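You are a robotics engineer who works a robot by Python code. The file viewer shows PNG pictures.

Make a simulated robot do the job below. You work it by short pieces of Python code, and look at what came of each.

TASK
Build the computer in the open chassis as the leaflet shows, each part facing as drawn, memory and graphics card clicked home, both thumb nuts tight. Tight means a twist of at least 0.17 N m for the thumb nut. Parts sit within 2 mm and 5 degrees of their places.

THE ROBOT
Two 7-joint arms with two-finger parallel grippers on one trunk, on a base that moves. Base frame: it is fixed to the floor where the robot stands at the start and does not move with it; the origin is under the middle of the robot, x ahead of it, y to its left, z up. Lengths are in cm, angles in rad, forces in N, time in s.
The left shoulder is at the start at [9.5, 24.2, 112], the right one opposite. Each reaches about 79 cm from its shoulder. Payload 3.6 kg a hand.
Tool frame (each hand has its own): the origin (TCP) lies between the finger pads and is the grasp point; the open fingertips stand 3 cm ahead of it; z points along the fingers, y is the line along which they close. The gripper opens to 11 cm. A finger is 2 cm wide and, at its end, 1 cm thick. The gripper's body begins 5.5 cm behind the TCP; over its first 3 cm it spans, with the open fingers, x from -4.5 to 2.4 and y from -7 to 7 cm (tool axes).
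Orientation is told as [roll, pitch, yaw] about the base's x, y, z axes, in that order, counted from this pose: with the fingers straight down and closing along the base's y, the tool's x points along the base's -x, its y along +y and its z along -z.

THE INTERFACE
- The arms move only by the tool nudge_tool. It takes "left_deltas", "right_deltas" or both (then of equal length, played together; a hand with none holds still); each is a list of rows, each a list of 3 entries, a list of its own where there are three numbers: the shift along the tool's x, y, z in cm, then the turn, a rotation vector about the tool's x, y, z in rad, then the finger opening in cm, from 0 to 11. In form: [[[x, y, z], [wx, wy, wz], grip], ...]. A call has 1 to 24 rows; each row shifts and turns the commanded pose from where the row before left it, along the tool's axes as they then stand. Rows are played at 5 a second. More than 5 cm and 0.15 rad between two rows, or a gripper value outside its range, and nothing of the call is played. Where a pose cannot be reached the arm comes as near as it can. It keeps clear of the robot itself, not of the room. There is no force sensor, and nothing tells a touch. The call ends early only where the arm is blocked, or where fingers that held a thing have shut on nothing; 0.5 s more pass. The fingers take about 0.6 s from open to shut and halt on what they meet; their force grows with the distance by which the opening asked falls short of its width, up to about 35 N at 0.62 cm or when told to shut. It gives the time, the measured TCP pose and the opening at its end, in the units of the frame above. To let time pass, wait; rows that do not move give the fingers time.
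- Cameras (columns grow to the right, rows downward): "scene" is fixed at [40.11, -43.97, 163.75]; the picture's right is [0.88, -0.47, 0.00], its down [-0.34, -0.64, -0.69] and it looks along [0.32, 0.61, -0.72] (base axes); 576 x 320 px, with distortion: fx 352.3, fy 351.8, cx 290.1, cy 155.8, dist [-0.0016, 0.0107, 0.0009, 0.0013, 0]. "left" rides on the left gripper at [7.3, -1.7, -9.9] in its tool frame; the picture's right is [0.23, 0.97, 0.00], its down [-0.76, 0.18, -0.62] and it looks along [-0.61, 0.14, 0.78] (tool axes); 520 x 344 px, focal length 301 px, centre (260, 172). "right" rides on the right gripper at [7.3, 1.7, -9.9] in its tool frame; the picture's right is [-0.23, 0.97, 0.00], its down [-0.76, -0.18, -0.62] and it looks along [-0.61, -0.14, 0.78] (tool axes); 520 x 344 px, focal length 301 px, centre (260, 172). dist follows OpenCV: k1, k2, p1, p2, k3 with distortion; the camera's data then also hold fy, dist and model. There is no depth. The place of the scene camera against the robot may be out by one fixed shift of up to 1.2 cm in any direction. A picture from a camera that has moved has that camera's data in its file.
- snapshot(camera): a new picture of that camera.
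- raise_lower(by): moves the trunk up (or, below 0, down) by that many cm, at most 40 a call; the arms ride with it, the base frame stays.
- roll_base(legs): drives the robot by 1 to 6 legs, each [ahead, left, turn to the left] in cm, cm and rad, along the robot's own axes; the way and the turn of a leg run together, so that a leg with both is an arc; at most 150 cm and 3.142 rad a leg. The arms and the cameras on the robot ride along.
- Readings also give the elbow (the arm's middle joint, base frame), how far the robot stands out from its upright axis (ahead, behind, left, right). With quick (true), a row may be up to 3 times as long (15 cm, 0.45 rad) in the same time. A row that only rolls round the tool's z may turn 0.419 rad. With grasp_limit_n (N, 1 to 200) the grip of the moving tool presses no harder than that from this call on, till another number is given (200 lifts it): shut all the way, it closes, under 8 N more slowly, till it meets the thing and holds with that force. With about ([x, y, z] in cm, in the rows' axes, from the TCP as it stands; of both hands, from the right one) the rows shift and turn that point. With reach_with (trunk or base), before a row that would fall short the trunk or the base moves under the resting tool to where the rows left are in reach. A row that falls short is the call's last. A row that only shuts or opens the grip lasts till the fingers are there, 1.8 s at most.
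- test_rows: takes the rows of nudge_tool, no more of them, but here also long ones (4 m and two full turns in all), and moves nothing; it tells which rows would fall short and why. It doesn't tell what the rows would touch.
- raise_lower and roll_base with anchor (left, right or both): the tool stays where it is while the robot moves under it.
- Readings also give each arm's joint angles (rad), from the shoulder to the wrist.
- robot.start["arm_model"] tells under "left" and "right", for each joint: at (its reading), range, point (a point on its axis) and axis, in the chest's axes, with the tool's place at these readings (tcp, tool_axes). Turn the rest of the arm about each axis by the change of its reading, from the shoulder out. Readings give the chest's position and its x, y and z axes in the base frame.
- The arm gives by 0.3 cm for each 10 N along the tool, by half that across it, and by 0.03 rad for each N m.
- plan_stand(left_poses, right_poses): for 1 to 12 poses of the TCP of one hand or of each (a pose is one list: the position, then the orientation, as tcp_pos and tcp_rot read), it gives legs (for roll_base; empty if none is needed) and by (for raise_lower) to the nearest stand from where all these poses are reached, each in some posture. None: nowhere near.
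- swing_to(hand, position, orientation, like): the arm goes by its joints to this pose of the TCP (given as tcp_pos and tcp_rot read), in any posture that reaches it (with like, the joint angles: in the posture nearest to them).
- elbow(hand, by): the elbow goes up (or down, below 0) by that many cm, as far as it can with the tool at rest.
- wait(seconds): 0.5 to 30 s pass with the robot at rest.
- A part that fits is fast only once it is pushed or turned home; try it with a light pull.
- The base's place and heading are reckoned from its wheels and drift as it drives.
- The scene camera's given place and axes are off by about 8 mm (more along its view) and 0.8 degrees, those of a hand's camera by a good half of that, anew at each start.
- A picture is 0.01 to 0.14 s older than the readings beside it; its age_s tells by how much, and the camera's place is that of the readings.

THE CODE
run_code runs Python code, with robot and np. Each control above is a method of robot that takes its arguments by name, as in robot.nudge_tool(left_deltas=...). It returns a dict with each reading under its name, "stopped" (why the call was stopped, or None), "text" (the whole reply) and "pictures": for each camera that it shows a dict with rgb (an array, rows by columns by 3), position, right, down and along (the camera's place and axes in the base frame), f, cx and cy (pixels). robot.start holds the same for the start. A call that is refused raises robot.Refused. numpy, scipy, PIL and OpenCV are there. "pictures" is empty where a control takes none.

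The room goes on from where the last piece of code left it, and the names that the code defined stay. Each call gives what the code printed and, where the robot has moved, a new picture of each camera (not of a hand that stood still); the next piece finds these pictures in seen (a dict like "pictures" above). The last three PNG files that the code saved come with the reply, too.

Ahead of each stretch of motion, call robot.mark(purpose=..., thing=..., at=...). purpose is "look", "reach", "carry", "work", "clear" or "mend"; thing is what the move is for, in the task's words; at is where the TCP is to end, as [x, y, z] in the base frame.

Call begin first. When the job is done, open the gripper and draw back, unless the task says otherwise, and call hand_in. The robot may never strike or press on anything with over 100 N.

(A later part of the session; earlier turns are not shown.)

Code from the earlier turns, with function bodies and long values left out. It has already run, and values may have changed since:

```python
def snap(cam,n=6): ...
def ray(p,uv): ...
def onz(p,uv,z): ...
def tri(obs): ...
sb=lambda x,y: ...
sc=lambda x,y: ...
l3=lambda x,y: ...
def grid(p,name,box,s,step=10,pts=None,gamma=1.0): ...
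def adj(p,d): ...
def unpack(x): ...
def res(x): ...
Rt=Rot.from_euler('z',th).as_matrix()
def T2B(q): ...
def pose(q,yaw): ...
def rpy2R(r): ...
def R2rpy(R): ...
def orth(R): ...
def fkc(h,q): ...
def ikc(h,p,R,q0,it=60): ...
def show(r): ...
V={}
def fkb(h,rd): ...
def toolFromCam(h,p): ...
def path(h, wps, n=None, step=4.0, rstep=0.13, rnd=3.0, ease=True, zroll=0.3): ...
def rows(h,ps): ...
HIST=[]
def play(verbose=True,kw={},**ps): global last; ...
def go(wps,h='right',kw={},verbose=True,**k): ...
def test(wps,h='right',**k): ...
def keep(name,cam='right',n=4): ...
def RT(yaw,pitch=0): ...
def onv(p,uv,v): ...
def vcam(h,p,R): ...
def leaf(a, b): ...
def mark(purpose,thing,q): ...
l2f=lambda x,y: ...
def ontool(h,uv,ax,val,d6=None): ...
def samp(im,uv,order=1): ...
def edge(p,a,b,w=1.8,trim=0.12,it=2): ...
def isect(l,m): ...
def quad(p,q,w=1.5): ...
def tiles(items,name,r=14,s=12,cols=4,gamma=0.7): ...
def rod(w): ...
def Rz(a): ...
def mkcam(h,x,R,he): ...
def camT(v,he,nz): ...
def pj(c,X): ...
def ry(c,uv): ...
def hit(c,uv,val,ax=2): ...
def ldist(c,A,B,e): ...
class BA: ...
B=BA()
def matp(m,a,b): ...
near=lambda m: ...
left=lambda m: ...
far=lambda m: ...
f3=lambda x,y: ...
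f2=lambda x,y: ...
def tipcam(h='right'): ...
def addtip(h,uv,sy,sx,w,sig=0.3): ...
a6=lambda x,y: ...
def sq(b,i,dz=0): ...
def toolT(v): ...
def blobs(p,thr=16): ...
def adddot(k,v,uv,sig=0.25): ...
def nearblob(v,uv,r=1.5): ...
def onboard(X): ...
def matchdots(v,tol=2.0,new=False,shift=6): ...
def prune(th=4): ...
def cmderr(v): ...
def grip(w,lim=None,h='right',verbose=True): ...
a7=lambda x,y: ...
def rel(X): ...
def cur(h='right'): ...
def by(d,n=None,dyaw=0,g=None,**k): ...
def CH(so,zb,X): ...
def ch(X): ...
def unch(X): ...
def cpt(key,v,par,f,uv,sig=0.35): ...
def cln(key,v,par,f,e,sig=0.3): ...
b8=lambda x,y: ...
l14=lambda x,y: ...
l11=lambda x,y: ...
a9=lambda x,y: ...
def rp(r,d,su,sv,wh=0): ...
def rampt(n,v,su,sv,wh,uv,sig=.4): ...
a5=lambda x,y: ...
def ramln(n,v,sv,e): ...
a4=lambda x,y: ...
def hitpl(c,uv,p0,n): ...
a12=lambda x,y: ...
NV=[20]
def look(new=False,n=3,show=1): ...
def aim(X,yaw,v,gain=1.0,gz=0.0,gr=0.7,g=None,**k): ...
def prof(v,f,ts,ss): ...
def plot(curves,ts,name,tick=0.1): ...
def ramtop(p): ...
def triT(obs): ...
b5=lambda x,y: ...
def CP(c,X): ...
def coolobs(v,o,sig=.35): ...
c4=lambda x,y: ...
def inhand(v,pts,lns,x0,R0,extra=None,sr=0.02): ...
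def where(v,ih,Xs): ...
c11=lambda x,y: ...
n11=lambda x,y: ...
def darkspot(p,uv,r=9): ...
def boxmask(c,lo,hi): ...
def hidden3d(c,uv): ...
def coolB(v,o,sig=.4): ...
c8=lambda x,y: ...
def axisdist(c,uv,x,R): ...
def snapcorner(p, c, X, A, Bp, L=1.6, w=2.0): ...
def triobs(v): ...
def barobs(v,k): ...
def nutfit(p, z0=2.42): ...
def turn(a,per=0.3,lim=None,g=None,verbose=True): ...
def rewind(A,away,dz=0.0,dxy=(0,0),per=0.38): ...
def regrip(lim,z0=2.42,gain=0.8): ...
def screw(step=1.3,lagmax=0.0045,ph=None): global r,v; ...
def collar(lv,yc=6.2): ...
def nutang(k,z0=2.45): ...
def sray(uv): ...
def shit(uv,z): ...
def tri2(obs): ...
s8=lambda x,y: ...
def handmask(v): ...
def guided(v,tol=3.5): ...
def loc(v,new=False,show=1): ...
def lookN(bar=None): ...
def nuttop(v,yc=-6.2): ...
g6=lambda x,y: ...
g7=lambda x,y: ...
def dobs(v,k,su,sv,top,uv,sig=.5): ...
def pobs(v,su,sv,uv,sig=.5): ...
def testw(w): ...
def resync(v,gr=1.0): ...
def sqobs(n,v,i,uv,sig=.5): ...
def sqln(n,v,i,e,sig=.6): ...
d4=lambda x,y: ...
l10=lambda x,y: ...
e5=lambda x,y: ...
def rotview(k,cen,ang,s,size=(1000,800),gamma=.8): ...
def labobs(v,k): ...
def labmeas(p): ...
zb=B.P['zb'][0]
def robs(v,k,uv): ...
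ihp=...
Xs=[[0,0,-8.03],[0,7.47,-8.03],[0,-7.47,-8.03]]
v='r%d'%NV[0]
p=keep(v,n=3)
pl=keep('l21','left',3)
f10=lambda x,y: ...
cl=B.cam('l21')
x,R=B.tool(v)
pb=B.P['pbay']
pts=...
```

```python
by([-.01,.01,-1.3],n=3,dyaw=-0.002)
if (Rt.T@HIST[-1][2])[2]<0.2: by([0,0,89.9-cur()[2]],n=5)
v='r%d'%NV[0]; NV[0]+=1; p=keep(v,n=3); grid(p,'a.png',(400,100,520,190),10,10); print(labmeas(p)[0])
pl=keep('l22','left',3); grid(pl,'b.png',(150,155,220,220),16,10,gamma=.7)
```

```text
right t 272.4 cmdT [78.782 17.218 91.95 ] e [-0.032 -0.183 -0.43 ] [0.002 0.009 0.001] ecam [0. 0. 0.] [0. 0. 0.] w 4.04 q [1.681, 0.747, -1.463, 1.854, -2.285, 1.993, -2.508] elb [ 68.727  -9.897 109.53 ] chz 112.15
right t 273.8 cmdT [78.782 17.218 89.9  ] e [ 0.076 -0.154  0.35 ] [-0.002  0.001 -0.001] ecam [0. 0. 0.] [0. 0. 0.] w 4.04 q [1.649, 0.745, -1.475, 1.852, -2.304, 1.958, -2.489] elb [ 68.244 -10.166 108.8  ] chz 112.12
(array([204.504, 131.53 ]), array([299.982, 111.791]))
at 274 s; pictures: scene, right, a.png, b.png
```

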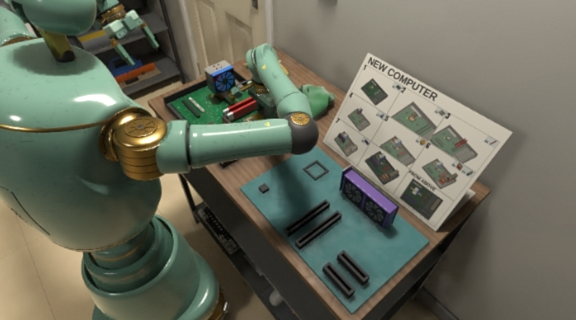

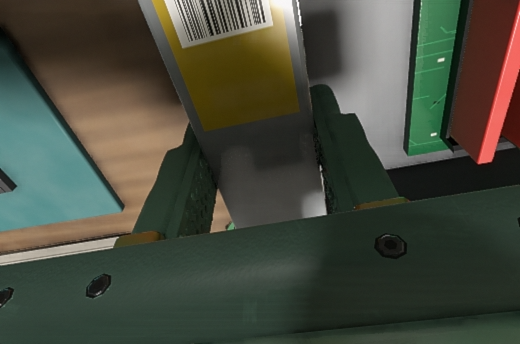

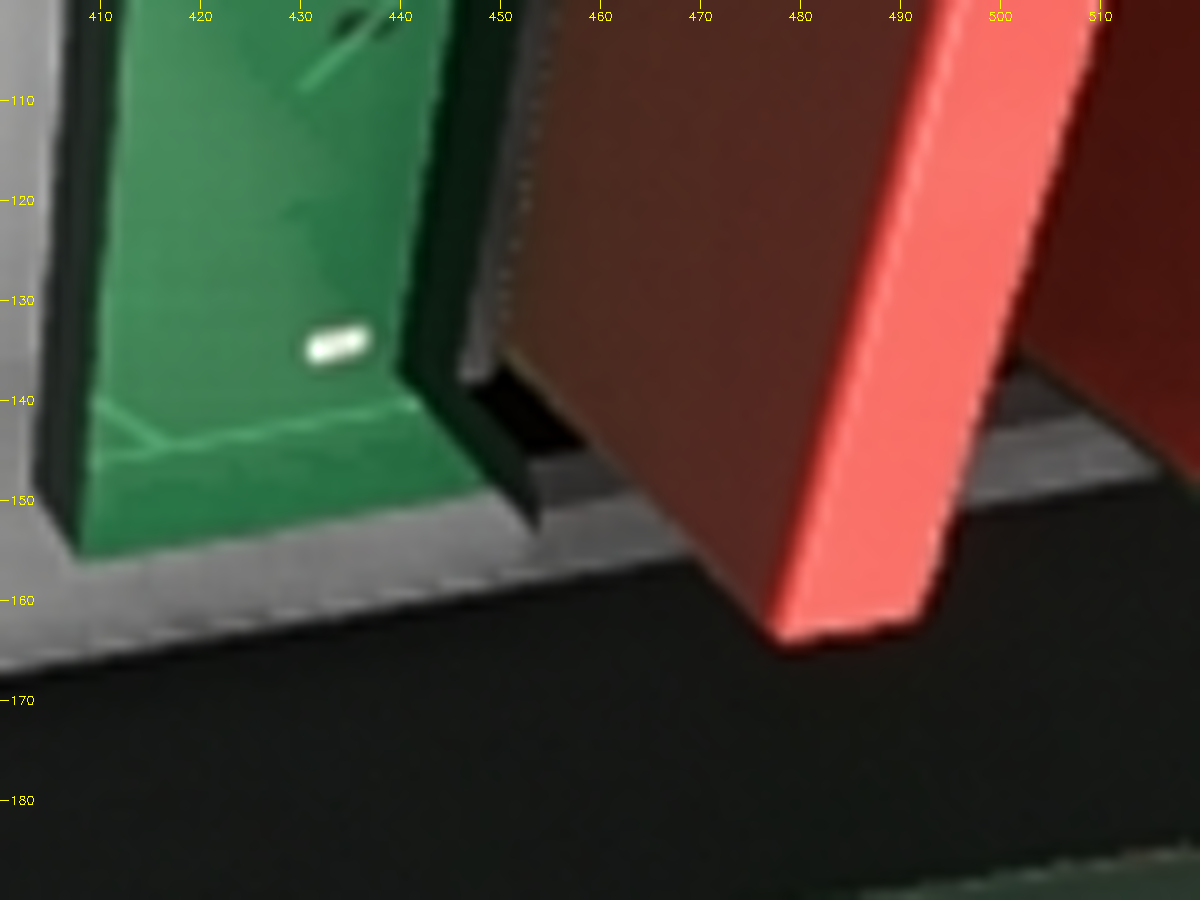

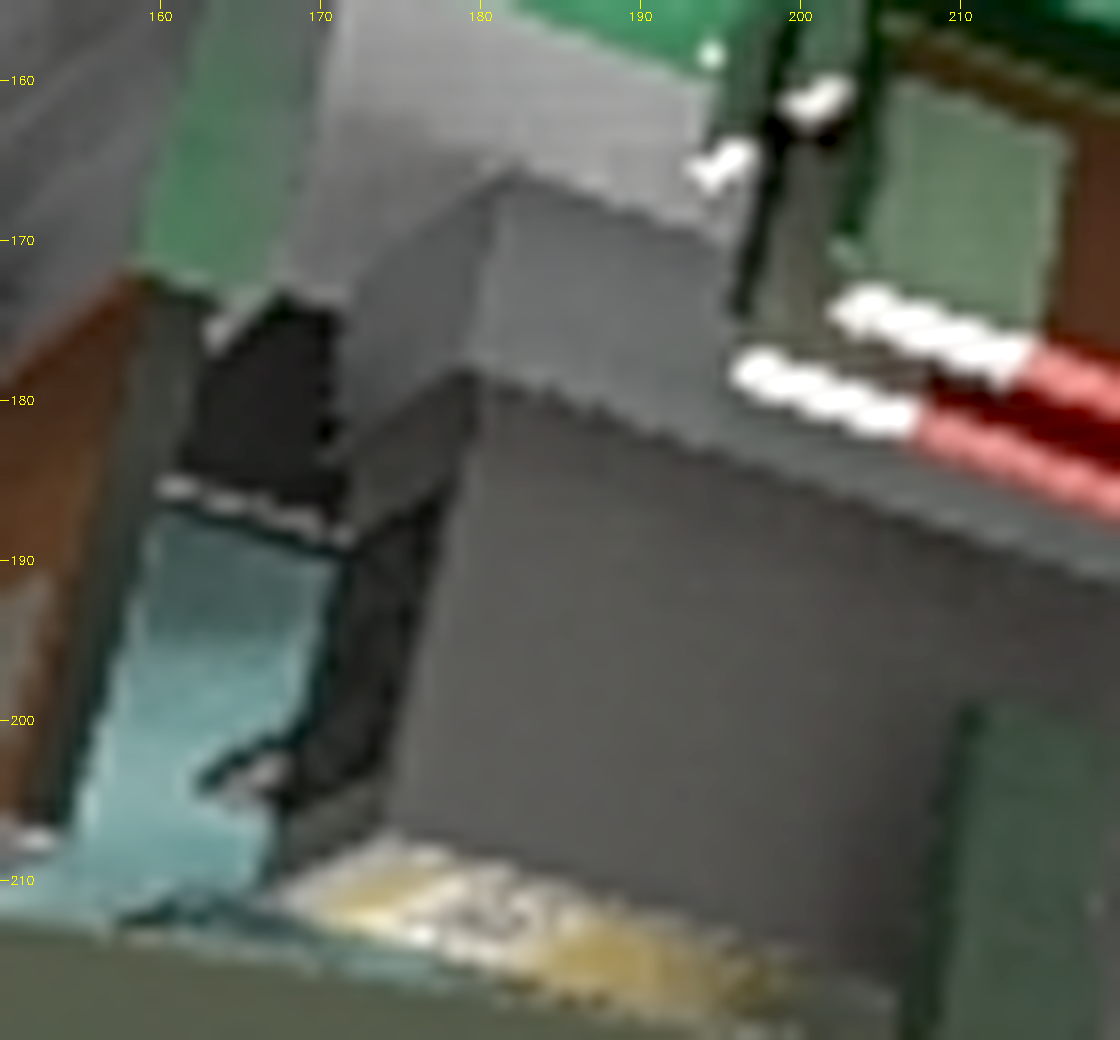

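```python
g10=lambda x,y:(400+x/10,100+y/10)
robs(v,1,g10(847,637)); B.pt('bdB',v,g10(337,344)); B.solve(show=0,it=4)
print(where(v,ihp,Xs),cmderr(v))
s=snap('scene',6); SG=s; grid(s,'a.png',(330,155,410,235),13,10,gamma=.6)
grid(V['r70'],'b.png',(190,0,370,200),6,10,gamma=.6)
grid(V['r4'],'c.png',(340,30,500,220),6,10,gamma=.6)
```

```text
it 3 n 1094 m 4261 chi2 1209.2 []
[[  1.338 -23.544  -0.862]
 [ -6.132 -23.554  -0.837]
 [  8.808 -23.535  -0.887]] (array([ 0.089, -0.184,  0.328]), array([-0.001,  0.001, -0.   ]))
at 274 s; pictures: a.png, b.png, c.png
```

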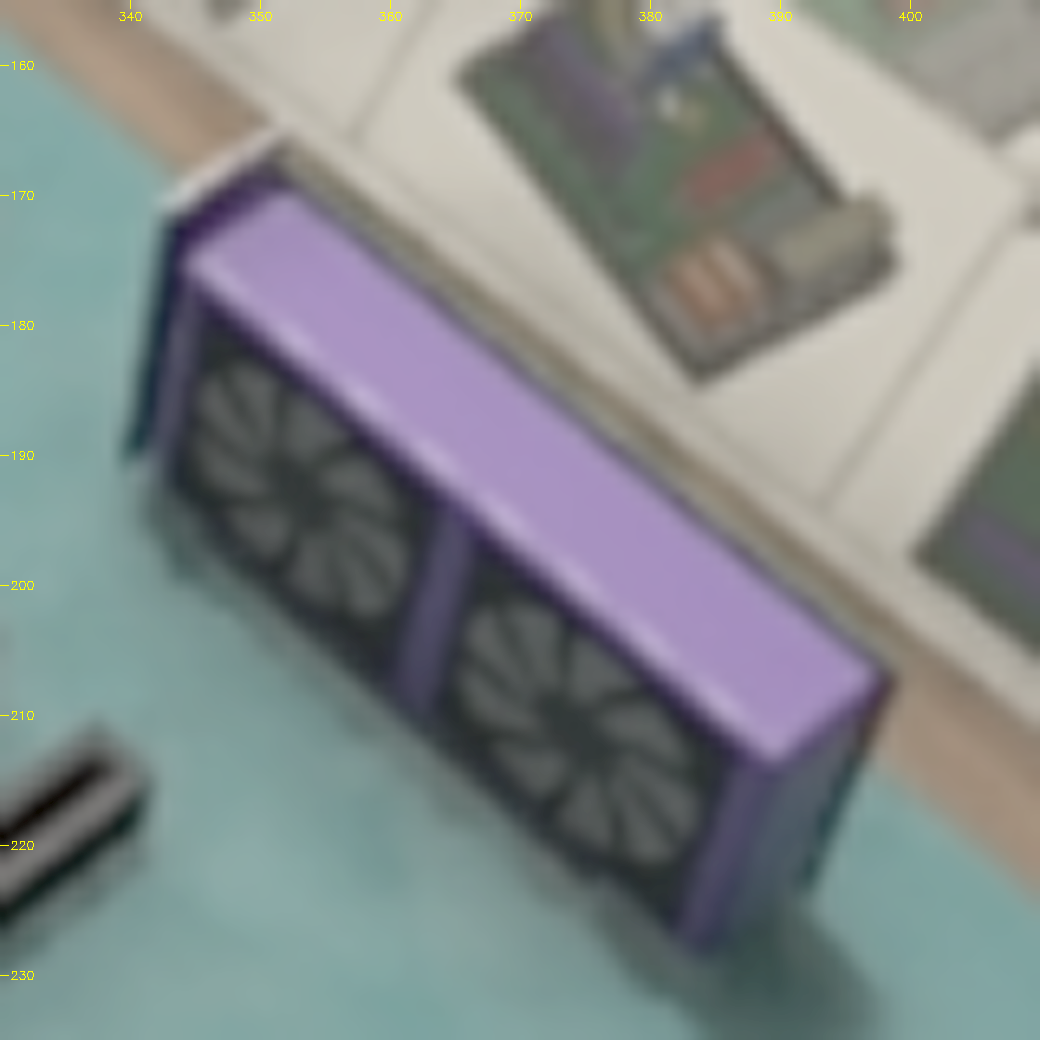

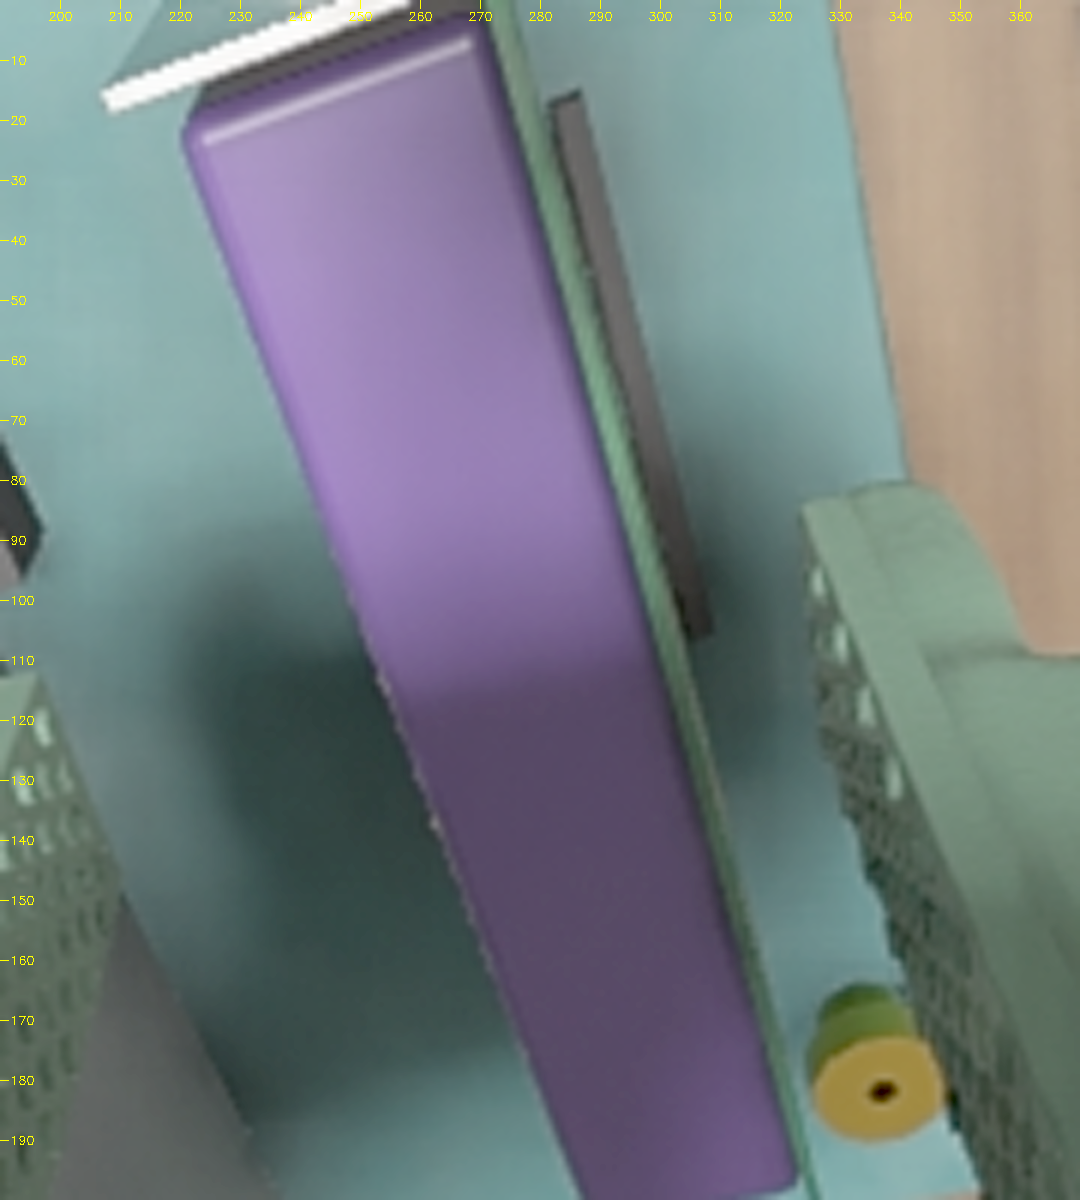

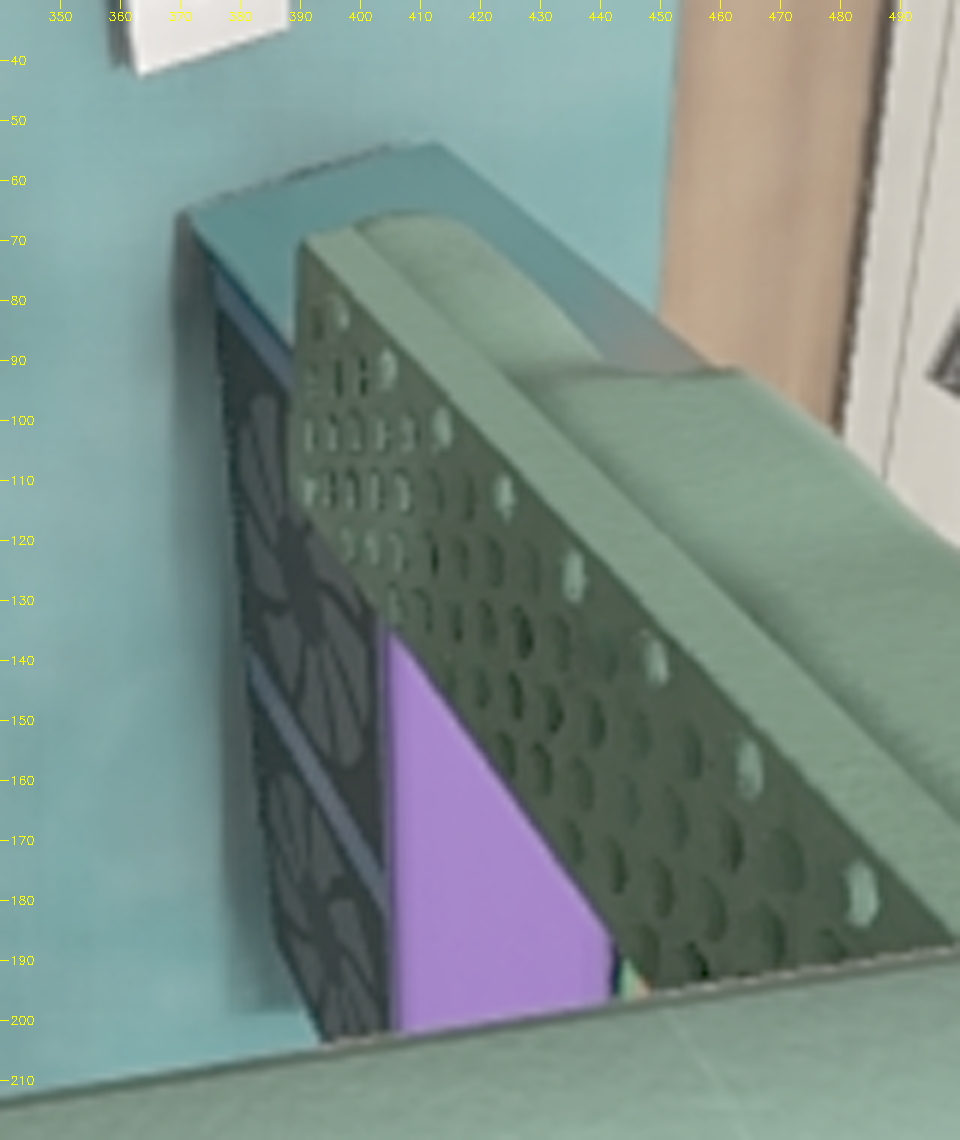

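```python
for k in V:
    if k[0]!='r' or not k[1:].isdigit(): continue
    cc=B.cam(k); o=[]
    for X in ([83,-16,83.3],[83,-26,83.3],[83,-31,91],[80,-15,92]):
        X=np.array(X); uv=pj(cc,X)
        o.append(uv.round().tolist() if ((X-cc[0])@cc[1])[2]>0 and 0<uv[0]<520 and 0<uv[1]<240 else None)
    if any(o): print(k,cc[0].round(1),o)
grid(V['r2'],'a.png',(0,0,200,110),7,10,gamma=.5)
grid(V['r71'],'b.png',(0,0,260,130),5,10,gamma=.5)
grid(V['r35'],'c.png',(380,0,520,70),10,10,gamma=.5)
```

```text
r1 [ 67.1  11.6 117. ] [[39.0, 107.0], None, None, None]
r2 [ 76.8  -9.6 109. ] [None, None, [57.0, 71.0], None]
r4 [ 72.9  -2.7 111.5] [[408.0, 63.0], [410.0, 148.0], [441.0, 229.0], [411.0, 105.0]]
r35 [ 86.6  -6.1 111. ] [None, None, None, [434.0, 29.0]]
r36 [ 86.6  -6.7 103. ] [None, None, None, [516.0, 85.0]]
r37 [ 86.7  -6.6 103.1] [None, None, None, [516.0, 85.0]]
r42 [72.8 -2.2 98.9] [[509.0, 127.0], [495.0, 231.0], None, None]
r70 [ 83.3 -12.8 109.4] [None, [302.0, 105.0], [326.0, 199.0], [214.0, 11.0]]
r71 [ 86.6 -29.   99.3] [None, None, [171.0, 80.0], None]
r72 [ 87.1 -28.8  96.6] [None, None, [129.0, 141.0], None]
r73 [ 87.2 -28.9  96.7] [None, None, [126.0, 139.0], None]
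at 274 s; pictures: a.png, b.png, c.png
```

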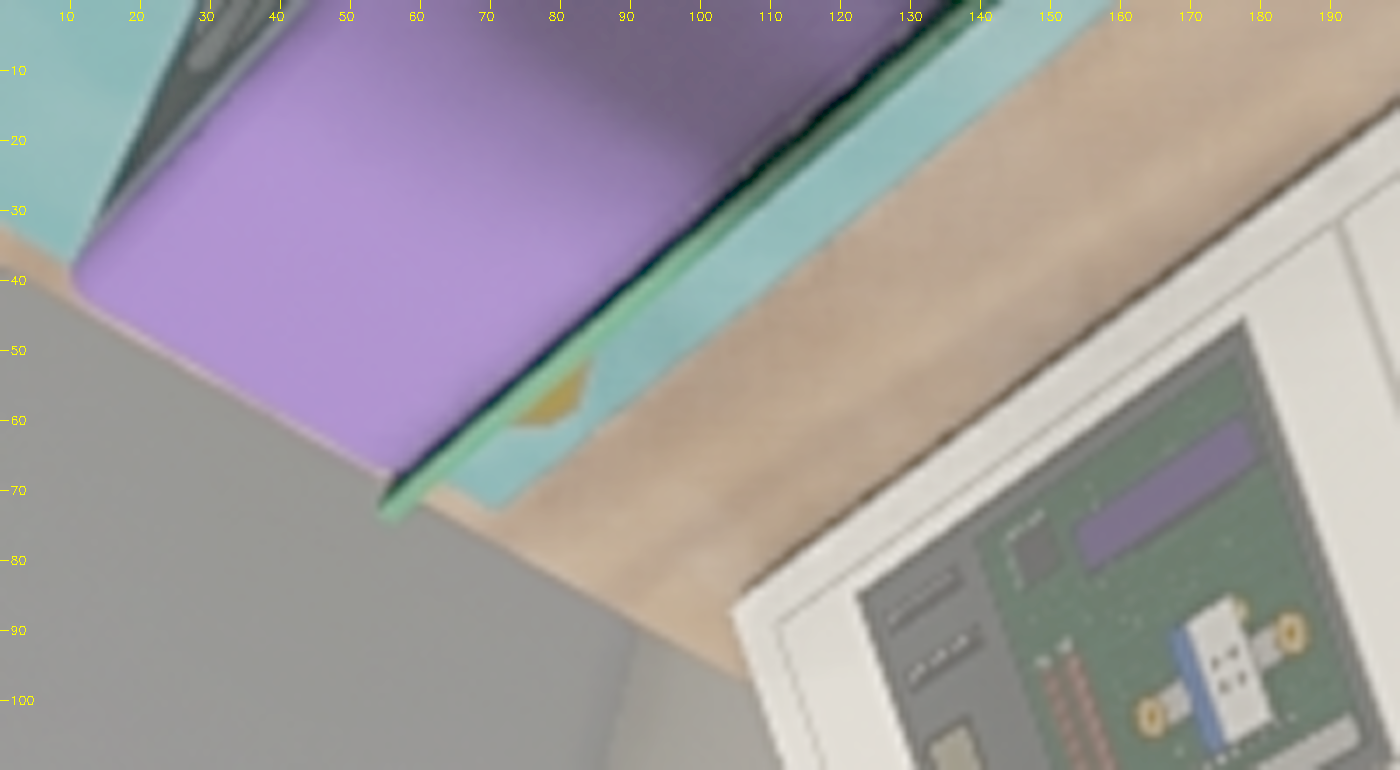

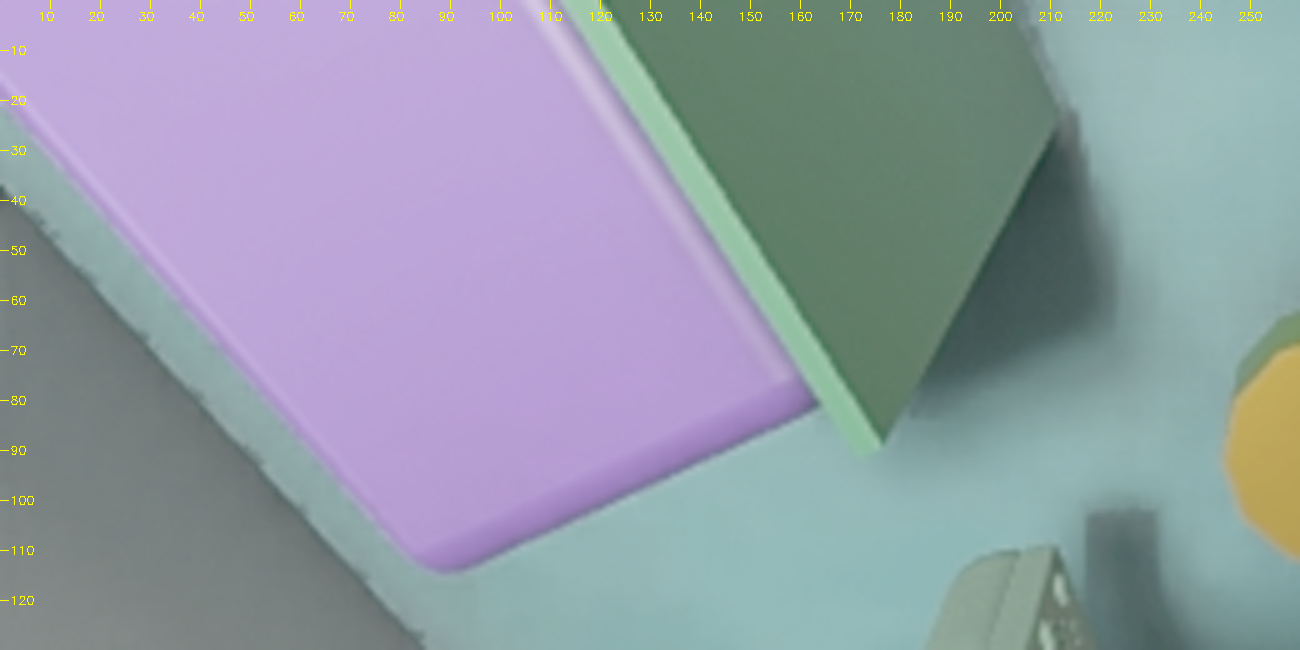

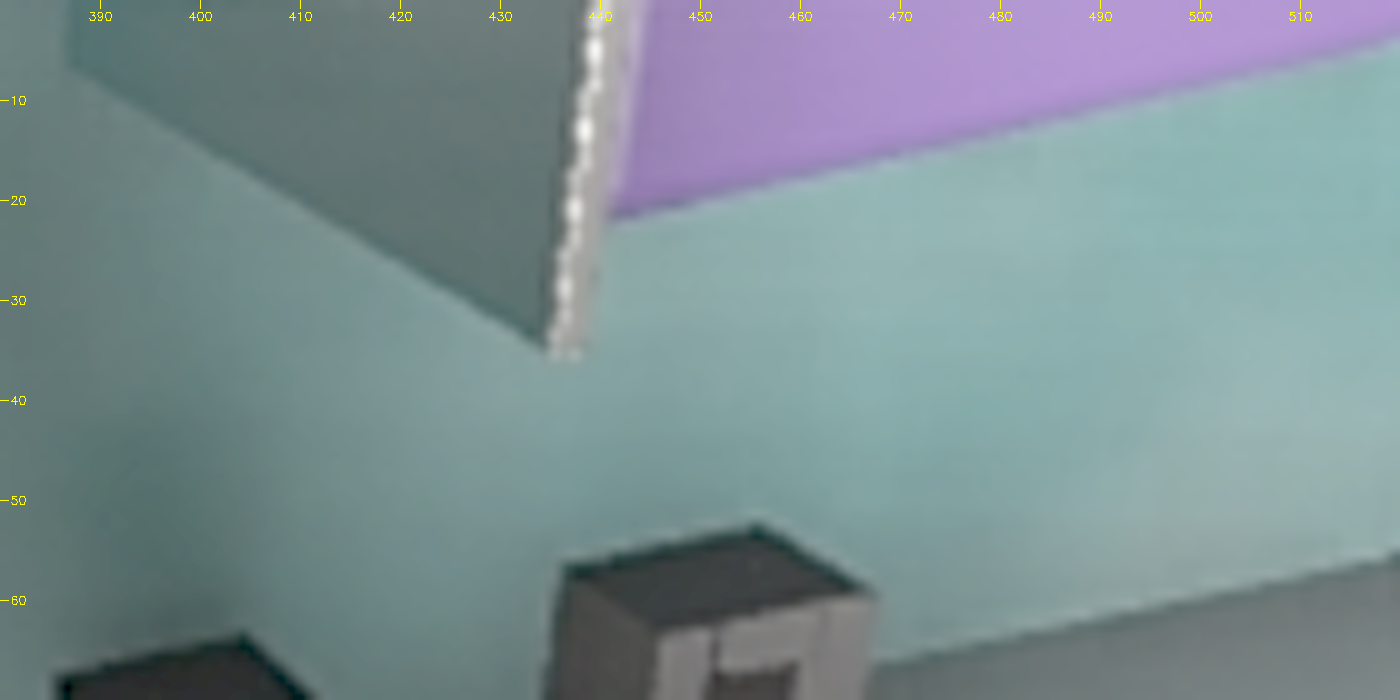

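```python
for k in V:
    if k[0]!='r' or not k[1:].isdigit(): continue
    cc=B.cam(k); o=[]
    for X in ([67,37.5,84.5],[67,47,84.5]):
        X=np.array(X); uv=pj(cc,X)
        o.append(uv.round().tolist() if ((X-cc[0])@cc[1])[2]>0 and 0<uv[0]<520 and 0<uv[1]<240 else None)
    if any(o): print(k,cc[0].round(1),o,'n'+k in B.P)
grid(V['l22'],'a.png',(175,70,265,140),14,10,gamma=1)
```

```text
r11 [ 82.2  35.7 105.4] [[250.0, 159.0], [141.0, 164.0]] True
r12 [83.7 39.2 99.7] [[333.0, 214.0], [208.0, 232.0]] True
r15 [ 85.   30.7 105.6] [[233.0, 191.0], [140.0, 207.0]] True
r19 [ 84.1  28.2 101. ] [[194.0, 225.0], None] True
r20 [ 83.9  28.3 100.2] [[192.0, 231.0], None] True
r29 [ 83.9  26.1 101. ] [[170.0, 228.0], None] True
r30 [ 83.9  25.9 100.3] [[166.0, 236.0], None] True
r38 [ 83.8  39.3 107.8] [[318.0, 151.0], [221.0, 169.0]] True
r39 [ 83.8  39.2 106.5] [[320.0, 160.0], [219.0, 177.0]] True
r40 [ 83.9  39.2 105.2] [[323.0, 169.0], [218.0, 187.0]] True
r41 [ 83.9  39.2 104.7] [[324.0, 172.0], [218.0, 190.0]] True
r48 [78.6 53.3 99.8] [[161.0, 232.0], [90.0, 126.0]] True
r49 [83.1 43.9 99.8] [[465.0, 166.0], [322.0, 212.0]] True
r52 [79.2 53.2 99.7] [[174.0, 237.0], [98.0, 138.0]] True
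r53 [83.7 45.2 99.7] [[428.0, 199.0], [292.0, 221.0]] True
r56 [78.3 53.2 99.6] [[150.0, 229.0], [83.0, 118.0]] True
r57 [83.8 47.5 99.6] [[371.0, 230.0], [246.0, 222.0]] True
r58 [79.7 40.6 99.7] [None, [417.0, 152.0]] True
r61 [77.2 53.4 99.6] [[124.0, 216.0], [70.0, 91.0]] True
r62 [83.5 44.9 99.5] [[439.0, 191.0], [299.0, 219.0]] True
r67 [73.8 52.4 99.5] [[31.0, 135.0], None] True
r68 [74.6 52.8 99.6] [[52.0, 160.0], [53.0, 1.0]] True
r69 [75.5 53.2 99.5] [[79.0, 185.0], [55.0, 38.0]] True
r83 [83.  31.  99.6] [[298.0, 226.0], None] True
r84 [82.7 30.3 99.5] [[315.0, 223.0], None] True
at 274 s; pictures: a.png
```

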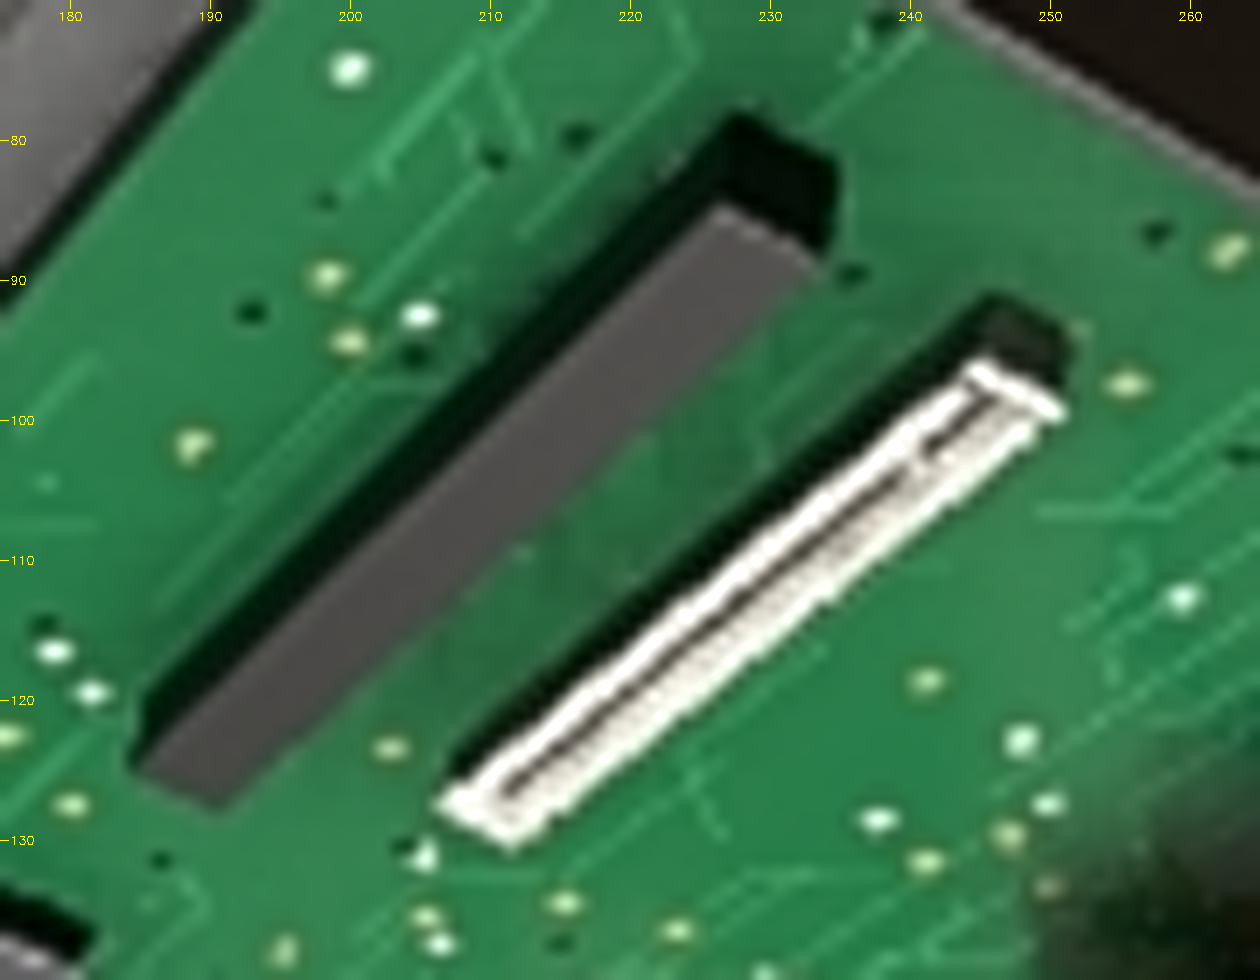

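```python
grid(V['r61'],'a.png',(20,70,170,230),7,10,gamma=1)
grid(V['r12'],'b.png',(195,200,350,245),9,10,gamma=1)
grid(V['r69'],'c.png',(10,20,130,200),6,10,gamma=1)
```

```text
at 274 s; pictures: a.png, b.png, c.png
```

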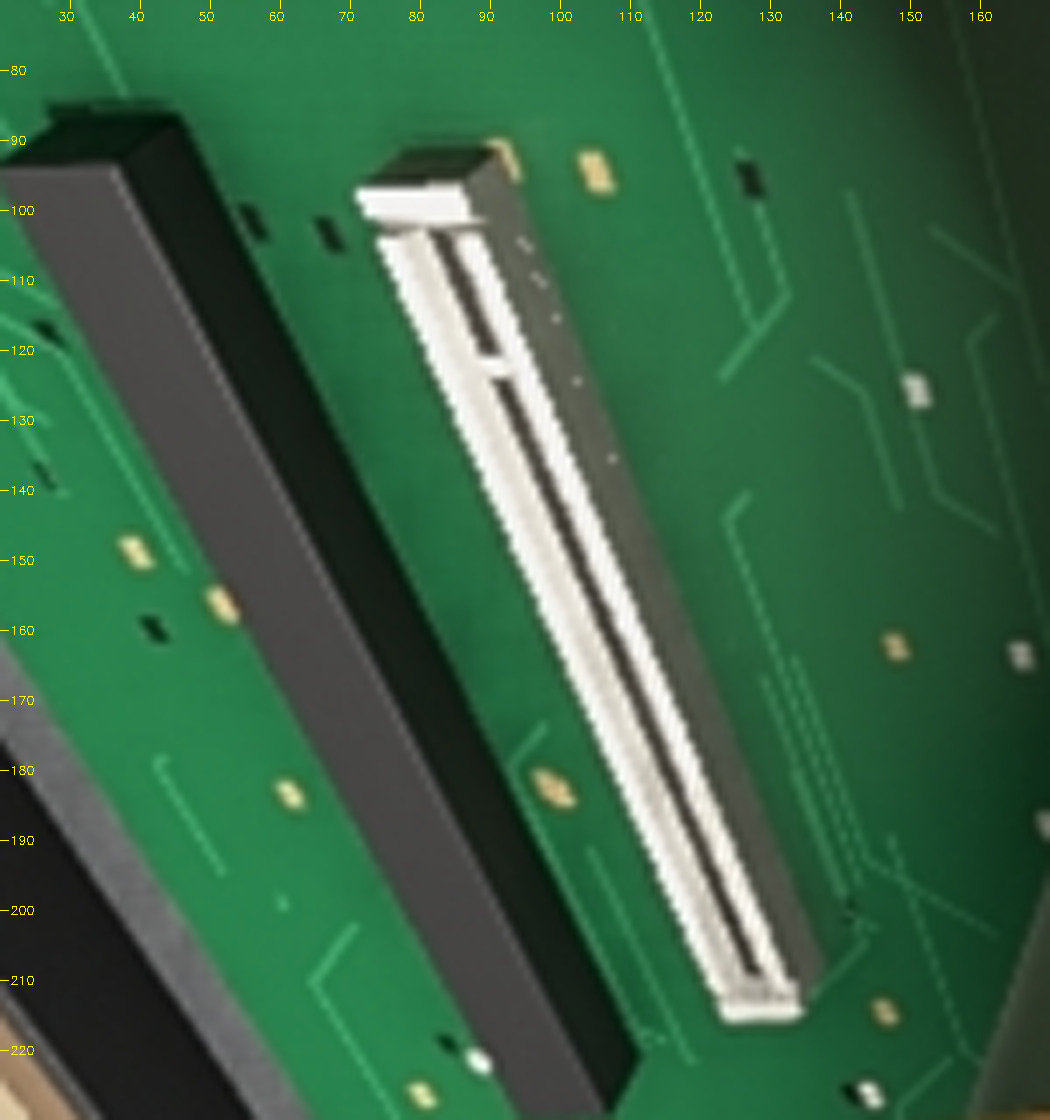

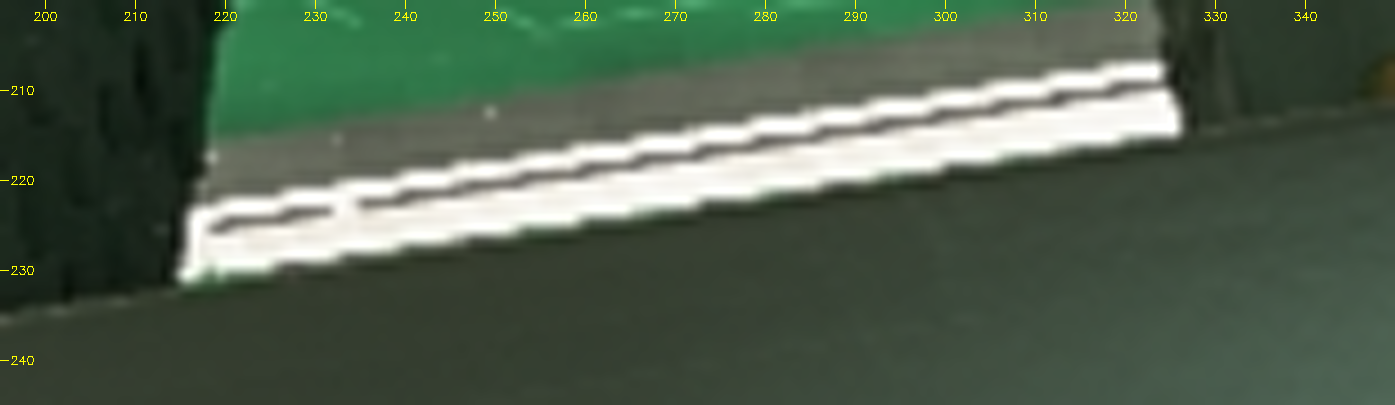

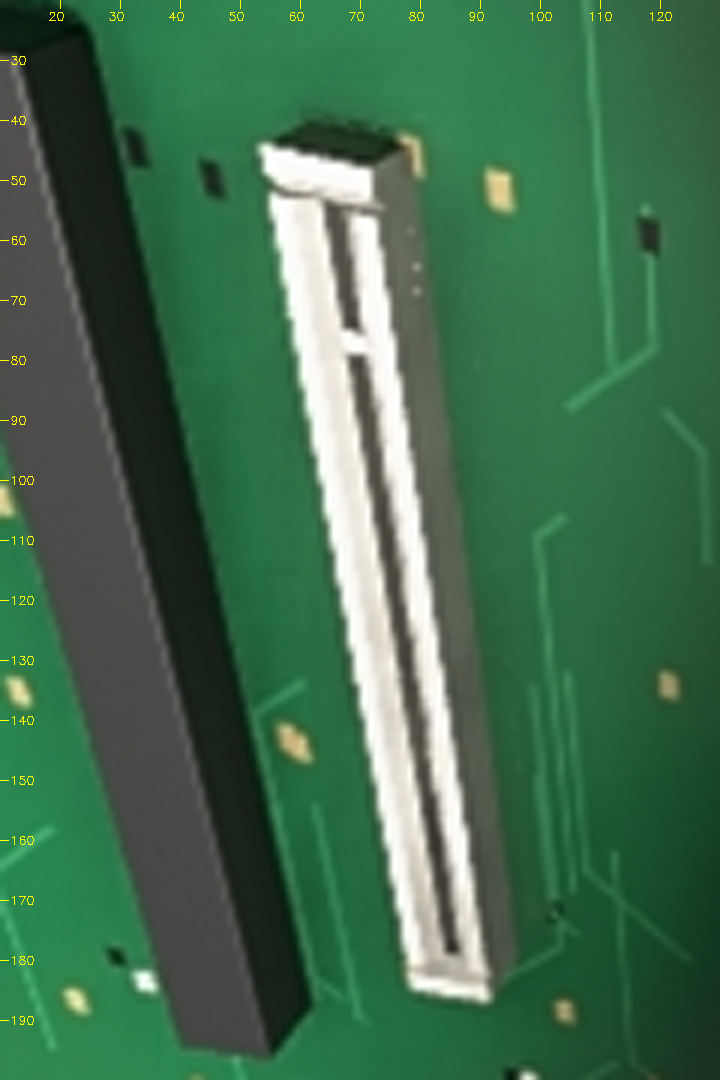

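```python
loc('l22',show=0)
B.par('pci',[-9.8,1.7,.4,4.6,.9])
def cobs(v,su,sv,top,uv,sig=.5): cpt('pci%d%d%d'%(su,sv,top),v,'pci',lambda m:[m[0]+su*m[2],m[1]+sv*m[3],m[4]*top],uv,sig)
a7=lambda x,y:(20+x/7,70+y/7); c6=lambda x,y:(10+x/6,20+y/6); l14=lambda x,y:(175+x/14,70+y/14)
for su,sv,t,q1,q2,q3 in [(-1,1,1,(354,187),(259,143),(980,357)),(1,1,1,(462,183),(371,168),(1070,408)),(-1,-1,1,(724,1022),(410,990),(434,803)),(1,-1,1,(806,1017),(492,1003),(512,854)),(1,1,0,(503,147),(411,143),(1076,338)),(-1,1,0,(405,150),(308,120),(995,291)),(1,-1,0,(828,972),(519,956),None)]:
    cobs('r61',su,sv,t,a7(*q1)); cobs('r69',su,sv,t,c6(*q2))
    if q3: cobs('l22',su,sv,t,l14(*q3))
# GPU: frame origin = PCB top, u+ face, v- end ; yaw ; 
B.par('gpu',[83.1,-31.1,91.4,0.0])
# dims: L (pcb v- end to bracket outer face), pcb h, pcb t, bracket u- , bracket top dz, bracket bottom dz, bracket t, bracket u+
B.par('gd',[16.1,7.5,.16,-3.3,.8,-7.2,.15,0.0],[1,1,.05,1,1,1,.1,.3])
def gobs(key,v,f,uv,sig=.5): B.fpt('g_'+key,v,['gpu','gd'],lambda g,d:g[:3]+Rz(g[3])@np.array(f(d),float),uv,sig)
def gln(key,v,f,e,sig=.5): B.ln('gl_'+key,v,['gpu','gd'],lambda g,d:g[:3]+np.array(f(d),float)@Rz(g[3]).T,e,sig)
GP={'pt+':lambda d:[0,0,0],'pt-':lambda d:[-d[2],0,0],'pb':lambda d:[0,0,-d[1]],'bto':lambda d:[d[3],d[0],d[4]],'bti':lambda d:[d[3],d[0]-d[6],d[4]],'bbo':lambda d:[d[3],d[0],d[5]],'bb+':lambda d:[d[7],d[0],d[5]],'bt+':lambda d:[d[7],d[0],d[4]],'bt+i':lambda d:[d[7],d[0]-d[6],d[4]]}
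G=lambda k,v,uv,sig=.5:gobs(k,v,GP[k],uv,sig)
G('pt+','r71',(884/5,447/5)); G('pt-','r71',(862/5,457/5)); G('pb','r71',(1060/5,120/5))
G('pt+','r2',(393/7,523/7)); G('pt-','r2',(379/7,514/7))
G('bto','r35',(380+549/10,357/10)); G('bti','r35',(380+585/10,361/10)); G('bbo','r35',(380+66/10,68/10))
G('bto','r70',(190+101/6,92/6)); G('bti','r70',(190+109/6,115/6))
G('bbo','r4',(340+184/6,30+213/6)); G('bb+','r4',(340+436/6,30+139/6))
B.solve(show=1,it=6); print(B.P['pci'],B.P['gpu'],B.P['gd'])
gw=lambda k:B.P['gpu'][:3]+Rz(B.P['gpu'][3])@np.array(GP[k](B.P['gd']),float)
it=[]
for w_,k in [('r70','pt+'),('r72','pt+'),('r73','pt+'),('r72','pb'),('r73','pb'),('r36','bto'),('r36','bbo'),('r36','bb+'),('r42','bbo'),('r42','bb+'),('r1','bb+'),('r1','bbo')]:
    uv=pj(B.cam(w_),gw(k)); print(w_,k,uv)
    if 0<uv[0]<520 and 0<uv[1]<344: it.append((V[w_],uv))
tiles(it,'a.png',r=14,s=12,cols=4,gamma=.5)
```

```text
l22 blobs 46 matched 43 shift [-0.343  0.099]
it 3 n 1130 m 4383 chi2 1250.9 []
l22 tool [59.951 61.08  99.866] rpy deg [  0.174 -27.782 -64.171] err [-0.049  0.08  -0.134] [ 0.005 -0.001 -0.002]
it 5 n 1147 m 4455 chi2 1272.1 [('psu_c0@r4', 4.7)]
[-10.003   1.482   0.421   4.659   0.737] [ 83.086 -31.253  91.193  -0.015] [16.156  7.72   0.152 -3.726  1.006 -7.677  0.179 -0.03 ]
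r70 pt+ [327.748 201.945]
r72 pt+ [136.169 153.525]
r73 pt+ [133.967 151.67 ]
r72 pb [195.405  47.781]
r73 pb [194.47   46.828]
r36 bto [517.711  96.219]
r36 bbo [422.466  35.353]
r36 bb+ [429.995 -36.807]
r42 bbo [448.287 134.227]
r42 bb+ [518.764 114.231]
r1 bb+ [ 46.021 109.603]
r1 bbo [31.467 80.178]
at 274 s; pictures: a.png
```

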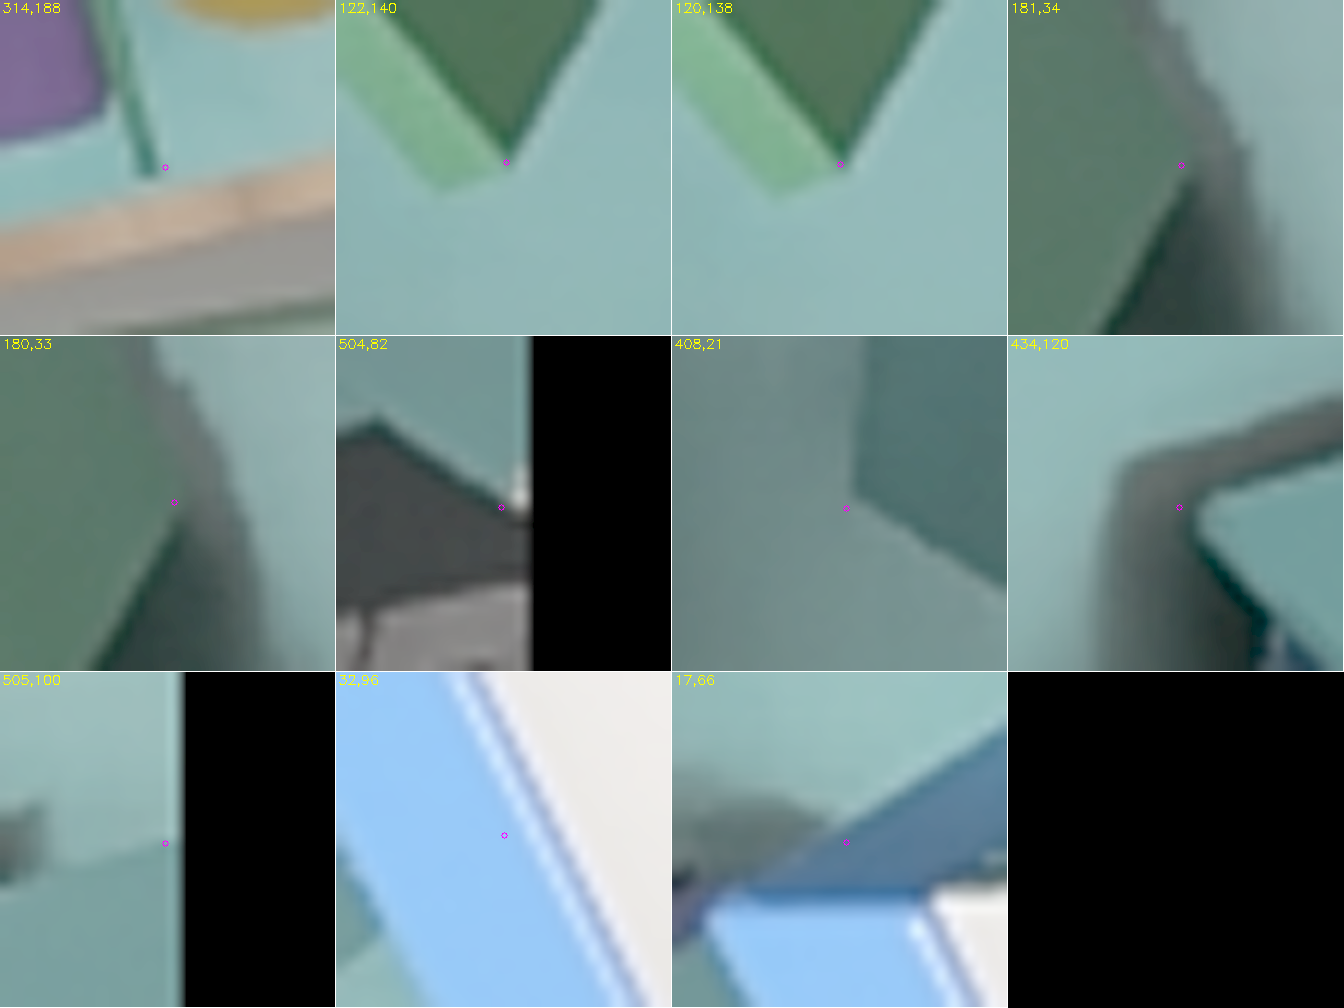

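```python
t12=lambda o,x,y:(o[0]+(x%336)/12,o[1]+(y%336)/12)
G('pt+','r70',t12((314,188),158,178)); G('pt+','r72',t12((122,140),512,170)); G('pt-','r72',t12((122,140),440,195)); G('pt+','r73',t12((120,138),845,175)); G('pt-','r73',t12((120,138),774,200))
G('pb','r72',t12((181,34),1199,178),.8); G('pb','r73',t12((180,33),185,518),.8); G('bbo','r36',t12((408,21),853,496)); G('bbo','r42',t12((434,120),1187,508),.8); G('bto','r36',t12((504,82),507,510),.8)
e=edge(V['r70'],(190+515/6,3),(190+815/6,1190/6),1.0); gln('top+','r70',lambda d:[[0,0,0],[0,15,0]],e)
e=edge(V['r2'],(1000/7,2),(400/7,518/7),1.0); gln('top+','r2',lambda d:[[0,0,0],[0,15,0]],e)
B.solve(show=1,it=6); g=B.P['gpu']; print(B.P['pci'],g,B.P['gd'])
ung=lambda X:(np.asarray(X)-g[:3])@Rz(g[3])
c=B.cam('r70')
for z in (83.2,83.4,83.5): print(z,[ung(hit(c,(190+x/6,y/6),z)) for x,y in((579,96),(552,106),(712,634))])
print('mat',ung(hit(c,(190+578/6,90/6),82.78)))
grid(V['r70'],'a.png',(265,0,325,115),10,10,gamma=.7)
# shroud
for k,uv in (('r95',l3(1362,243)),): print(ung(hit(B.cam(k),uv,90.95)))
print(triT([('r95',l3(1198,116)),('r96',l3(1314,203))]), )
print([ung(hit(c,(190+x/6,y/6),90.85)) for x,y in((183,150),(583,1199))])
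grid(V['r42'],'b.png',(400,90,520,210),8,10,gamma=.6)
```

```text
it 4 n 1147 m 4479 chi2 1285.7 [('psu_c0@r4', 4.7)]
[-10.002   1.482   0.421   4.659   0.737] [ 83.083 -31.274  91.195  -0.005] [16.219  7.705  0.159 -3.538  1.028 -7.656  0.172  0.124]
83.2 [array([ 0.468, 13.065, -7.995]), array([ 0.099, 13.06 , -7.995]), array([ 0.476,  5.008, -7.995])]
83.4 [array([ 0.465, 13.106, -7.795]), array([ 0.099, 13.101, -7.795]), array([ 0.474,  5.111, -7.795])]
83.5 [array([ 0.464, 13.127, -7.695]), array([ 0.1  , 13.122, -7.695]), array([ 0.473,  5.162, -7.695])]
mat [ 0.478 13.052 -8.415]
[-3.184  0.369 -0.245]
(array([ 79.947, -30.893,  83.593]), [array([ 0., -0.]), array([-0.,  0.])])
[array([-3.301, 15.358, -0.345]), array([-3.211,  1.   , -0.345])]
at 274 s; pictures: a.png, b.png
```

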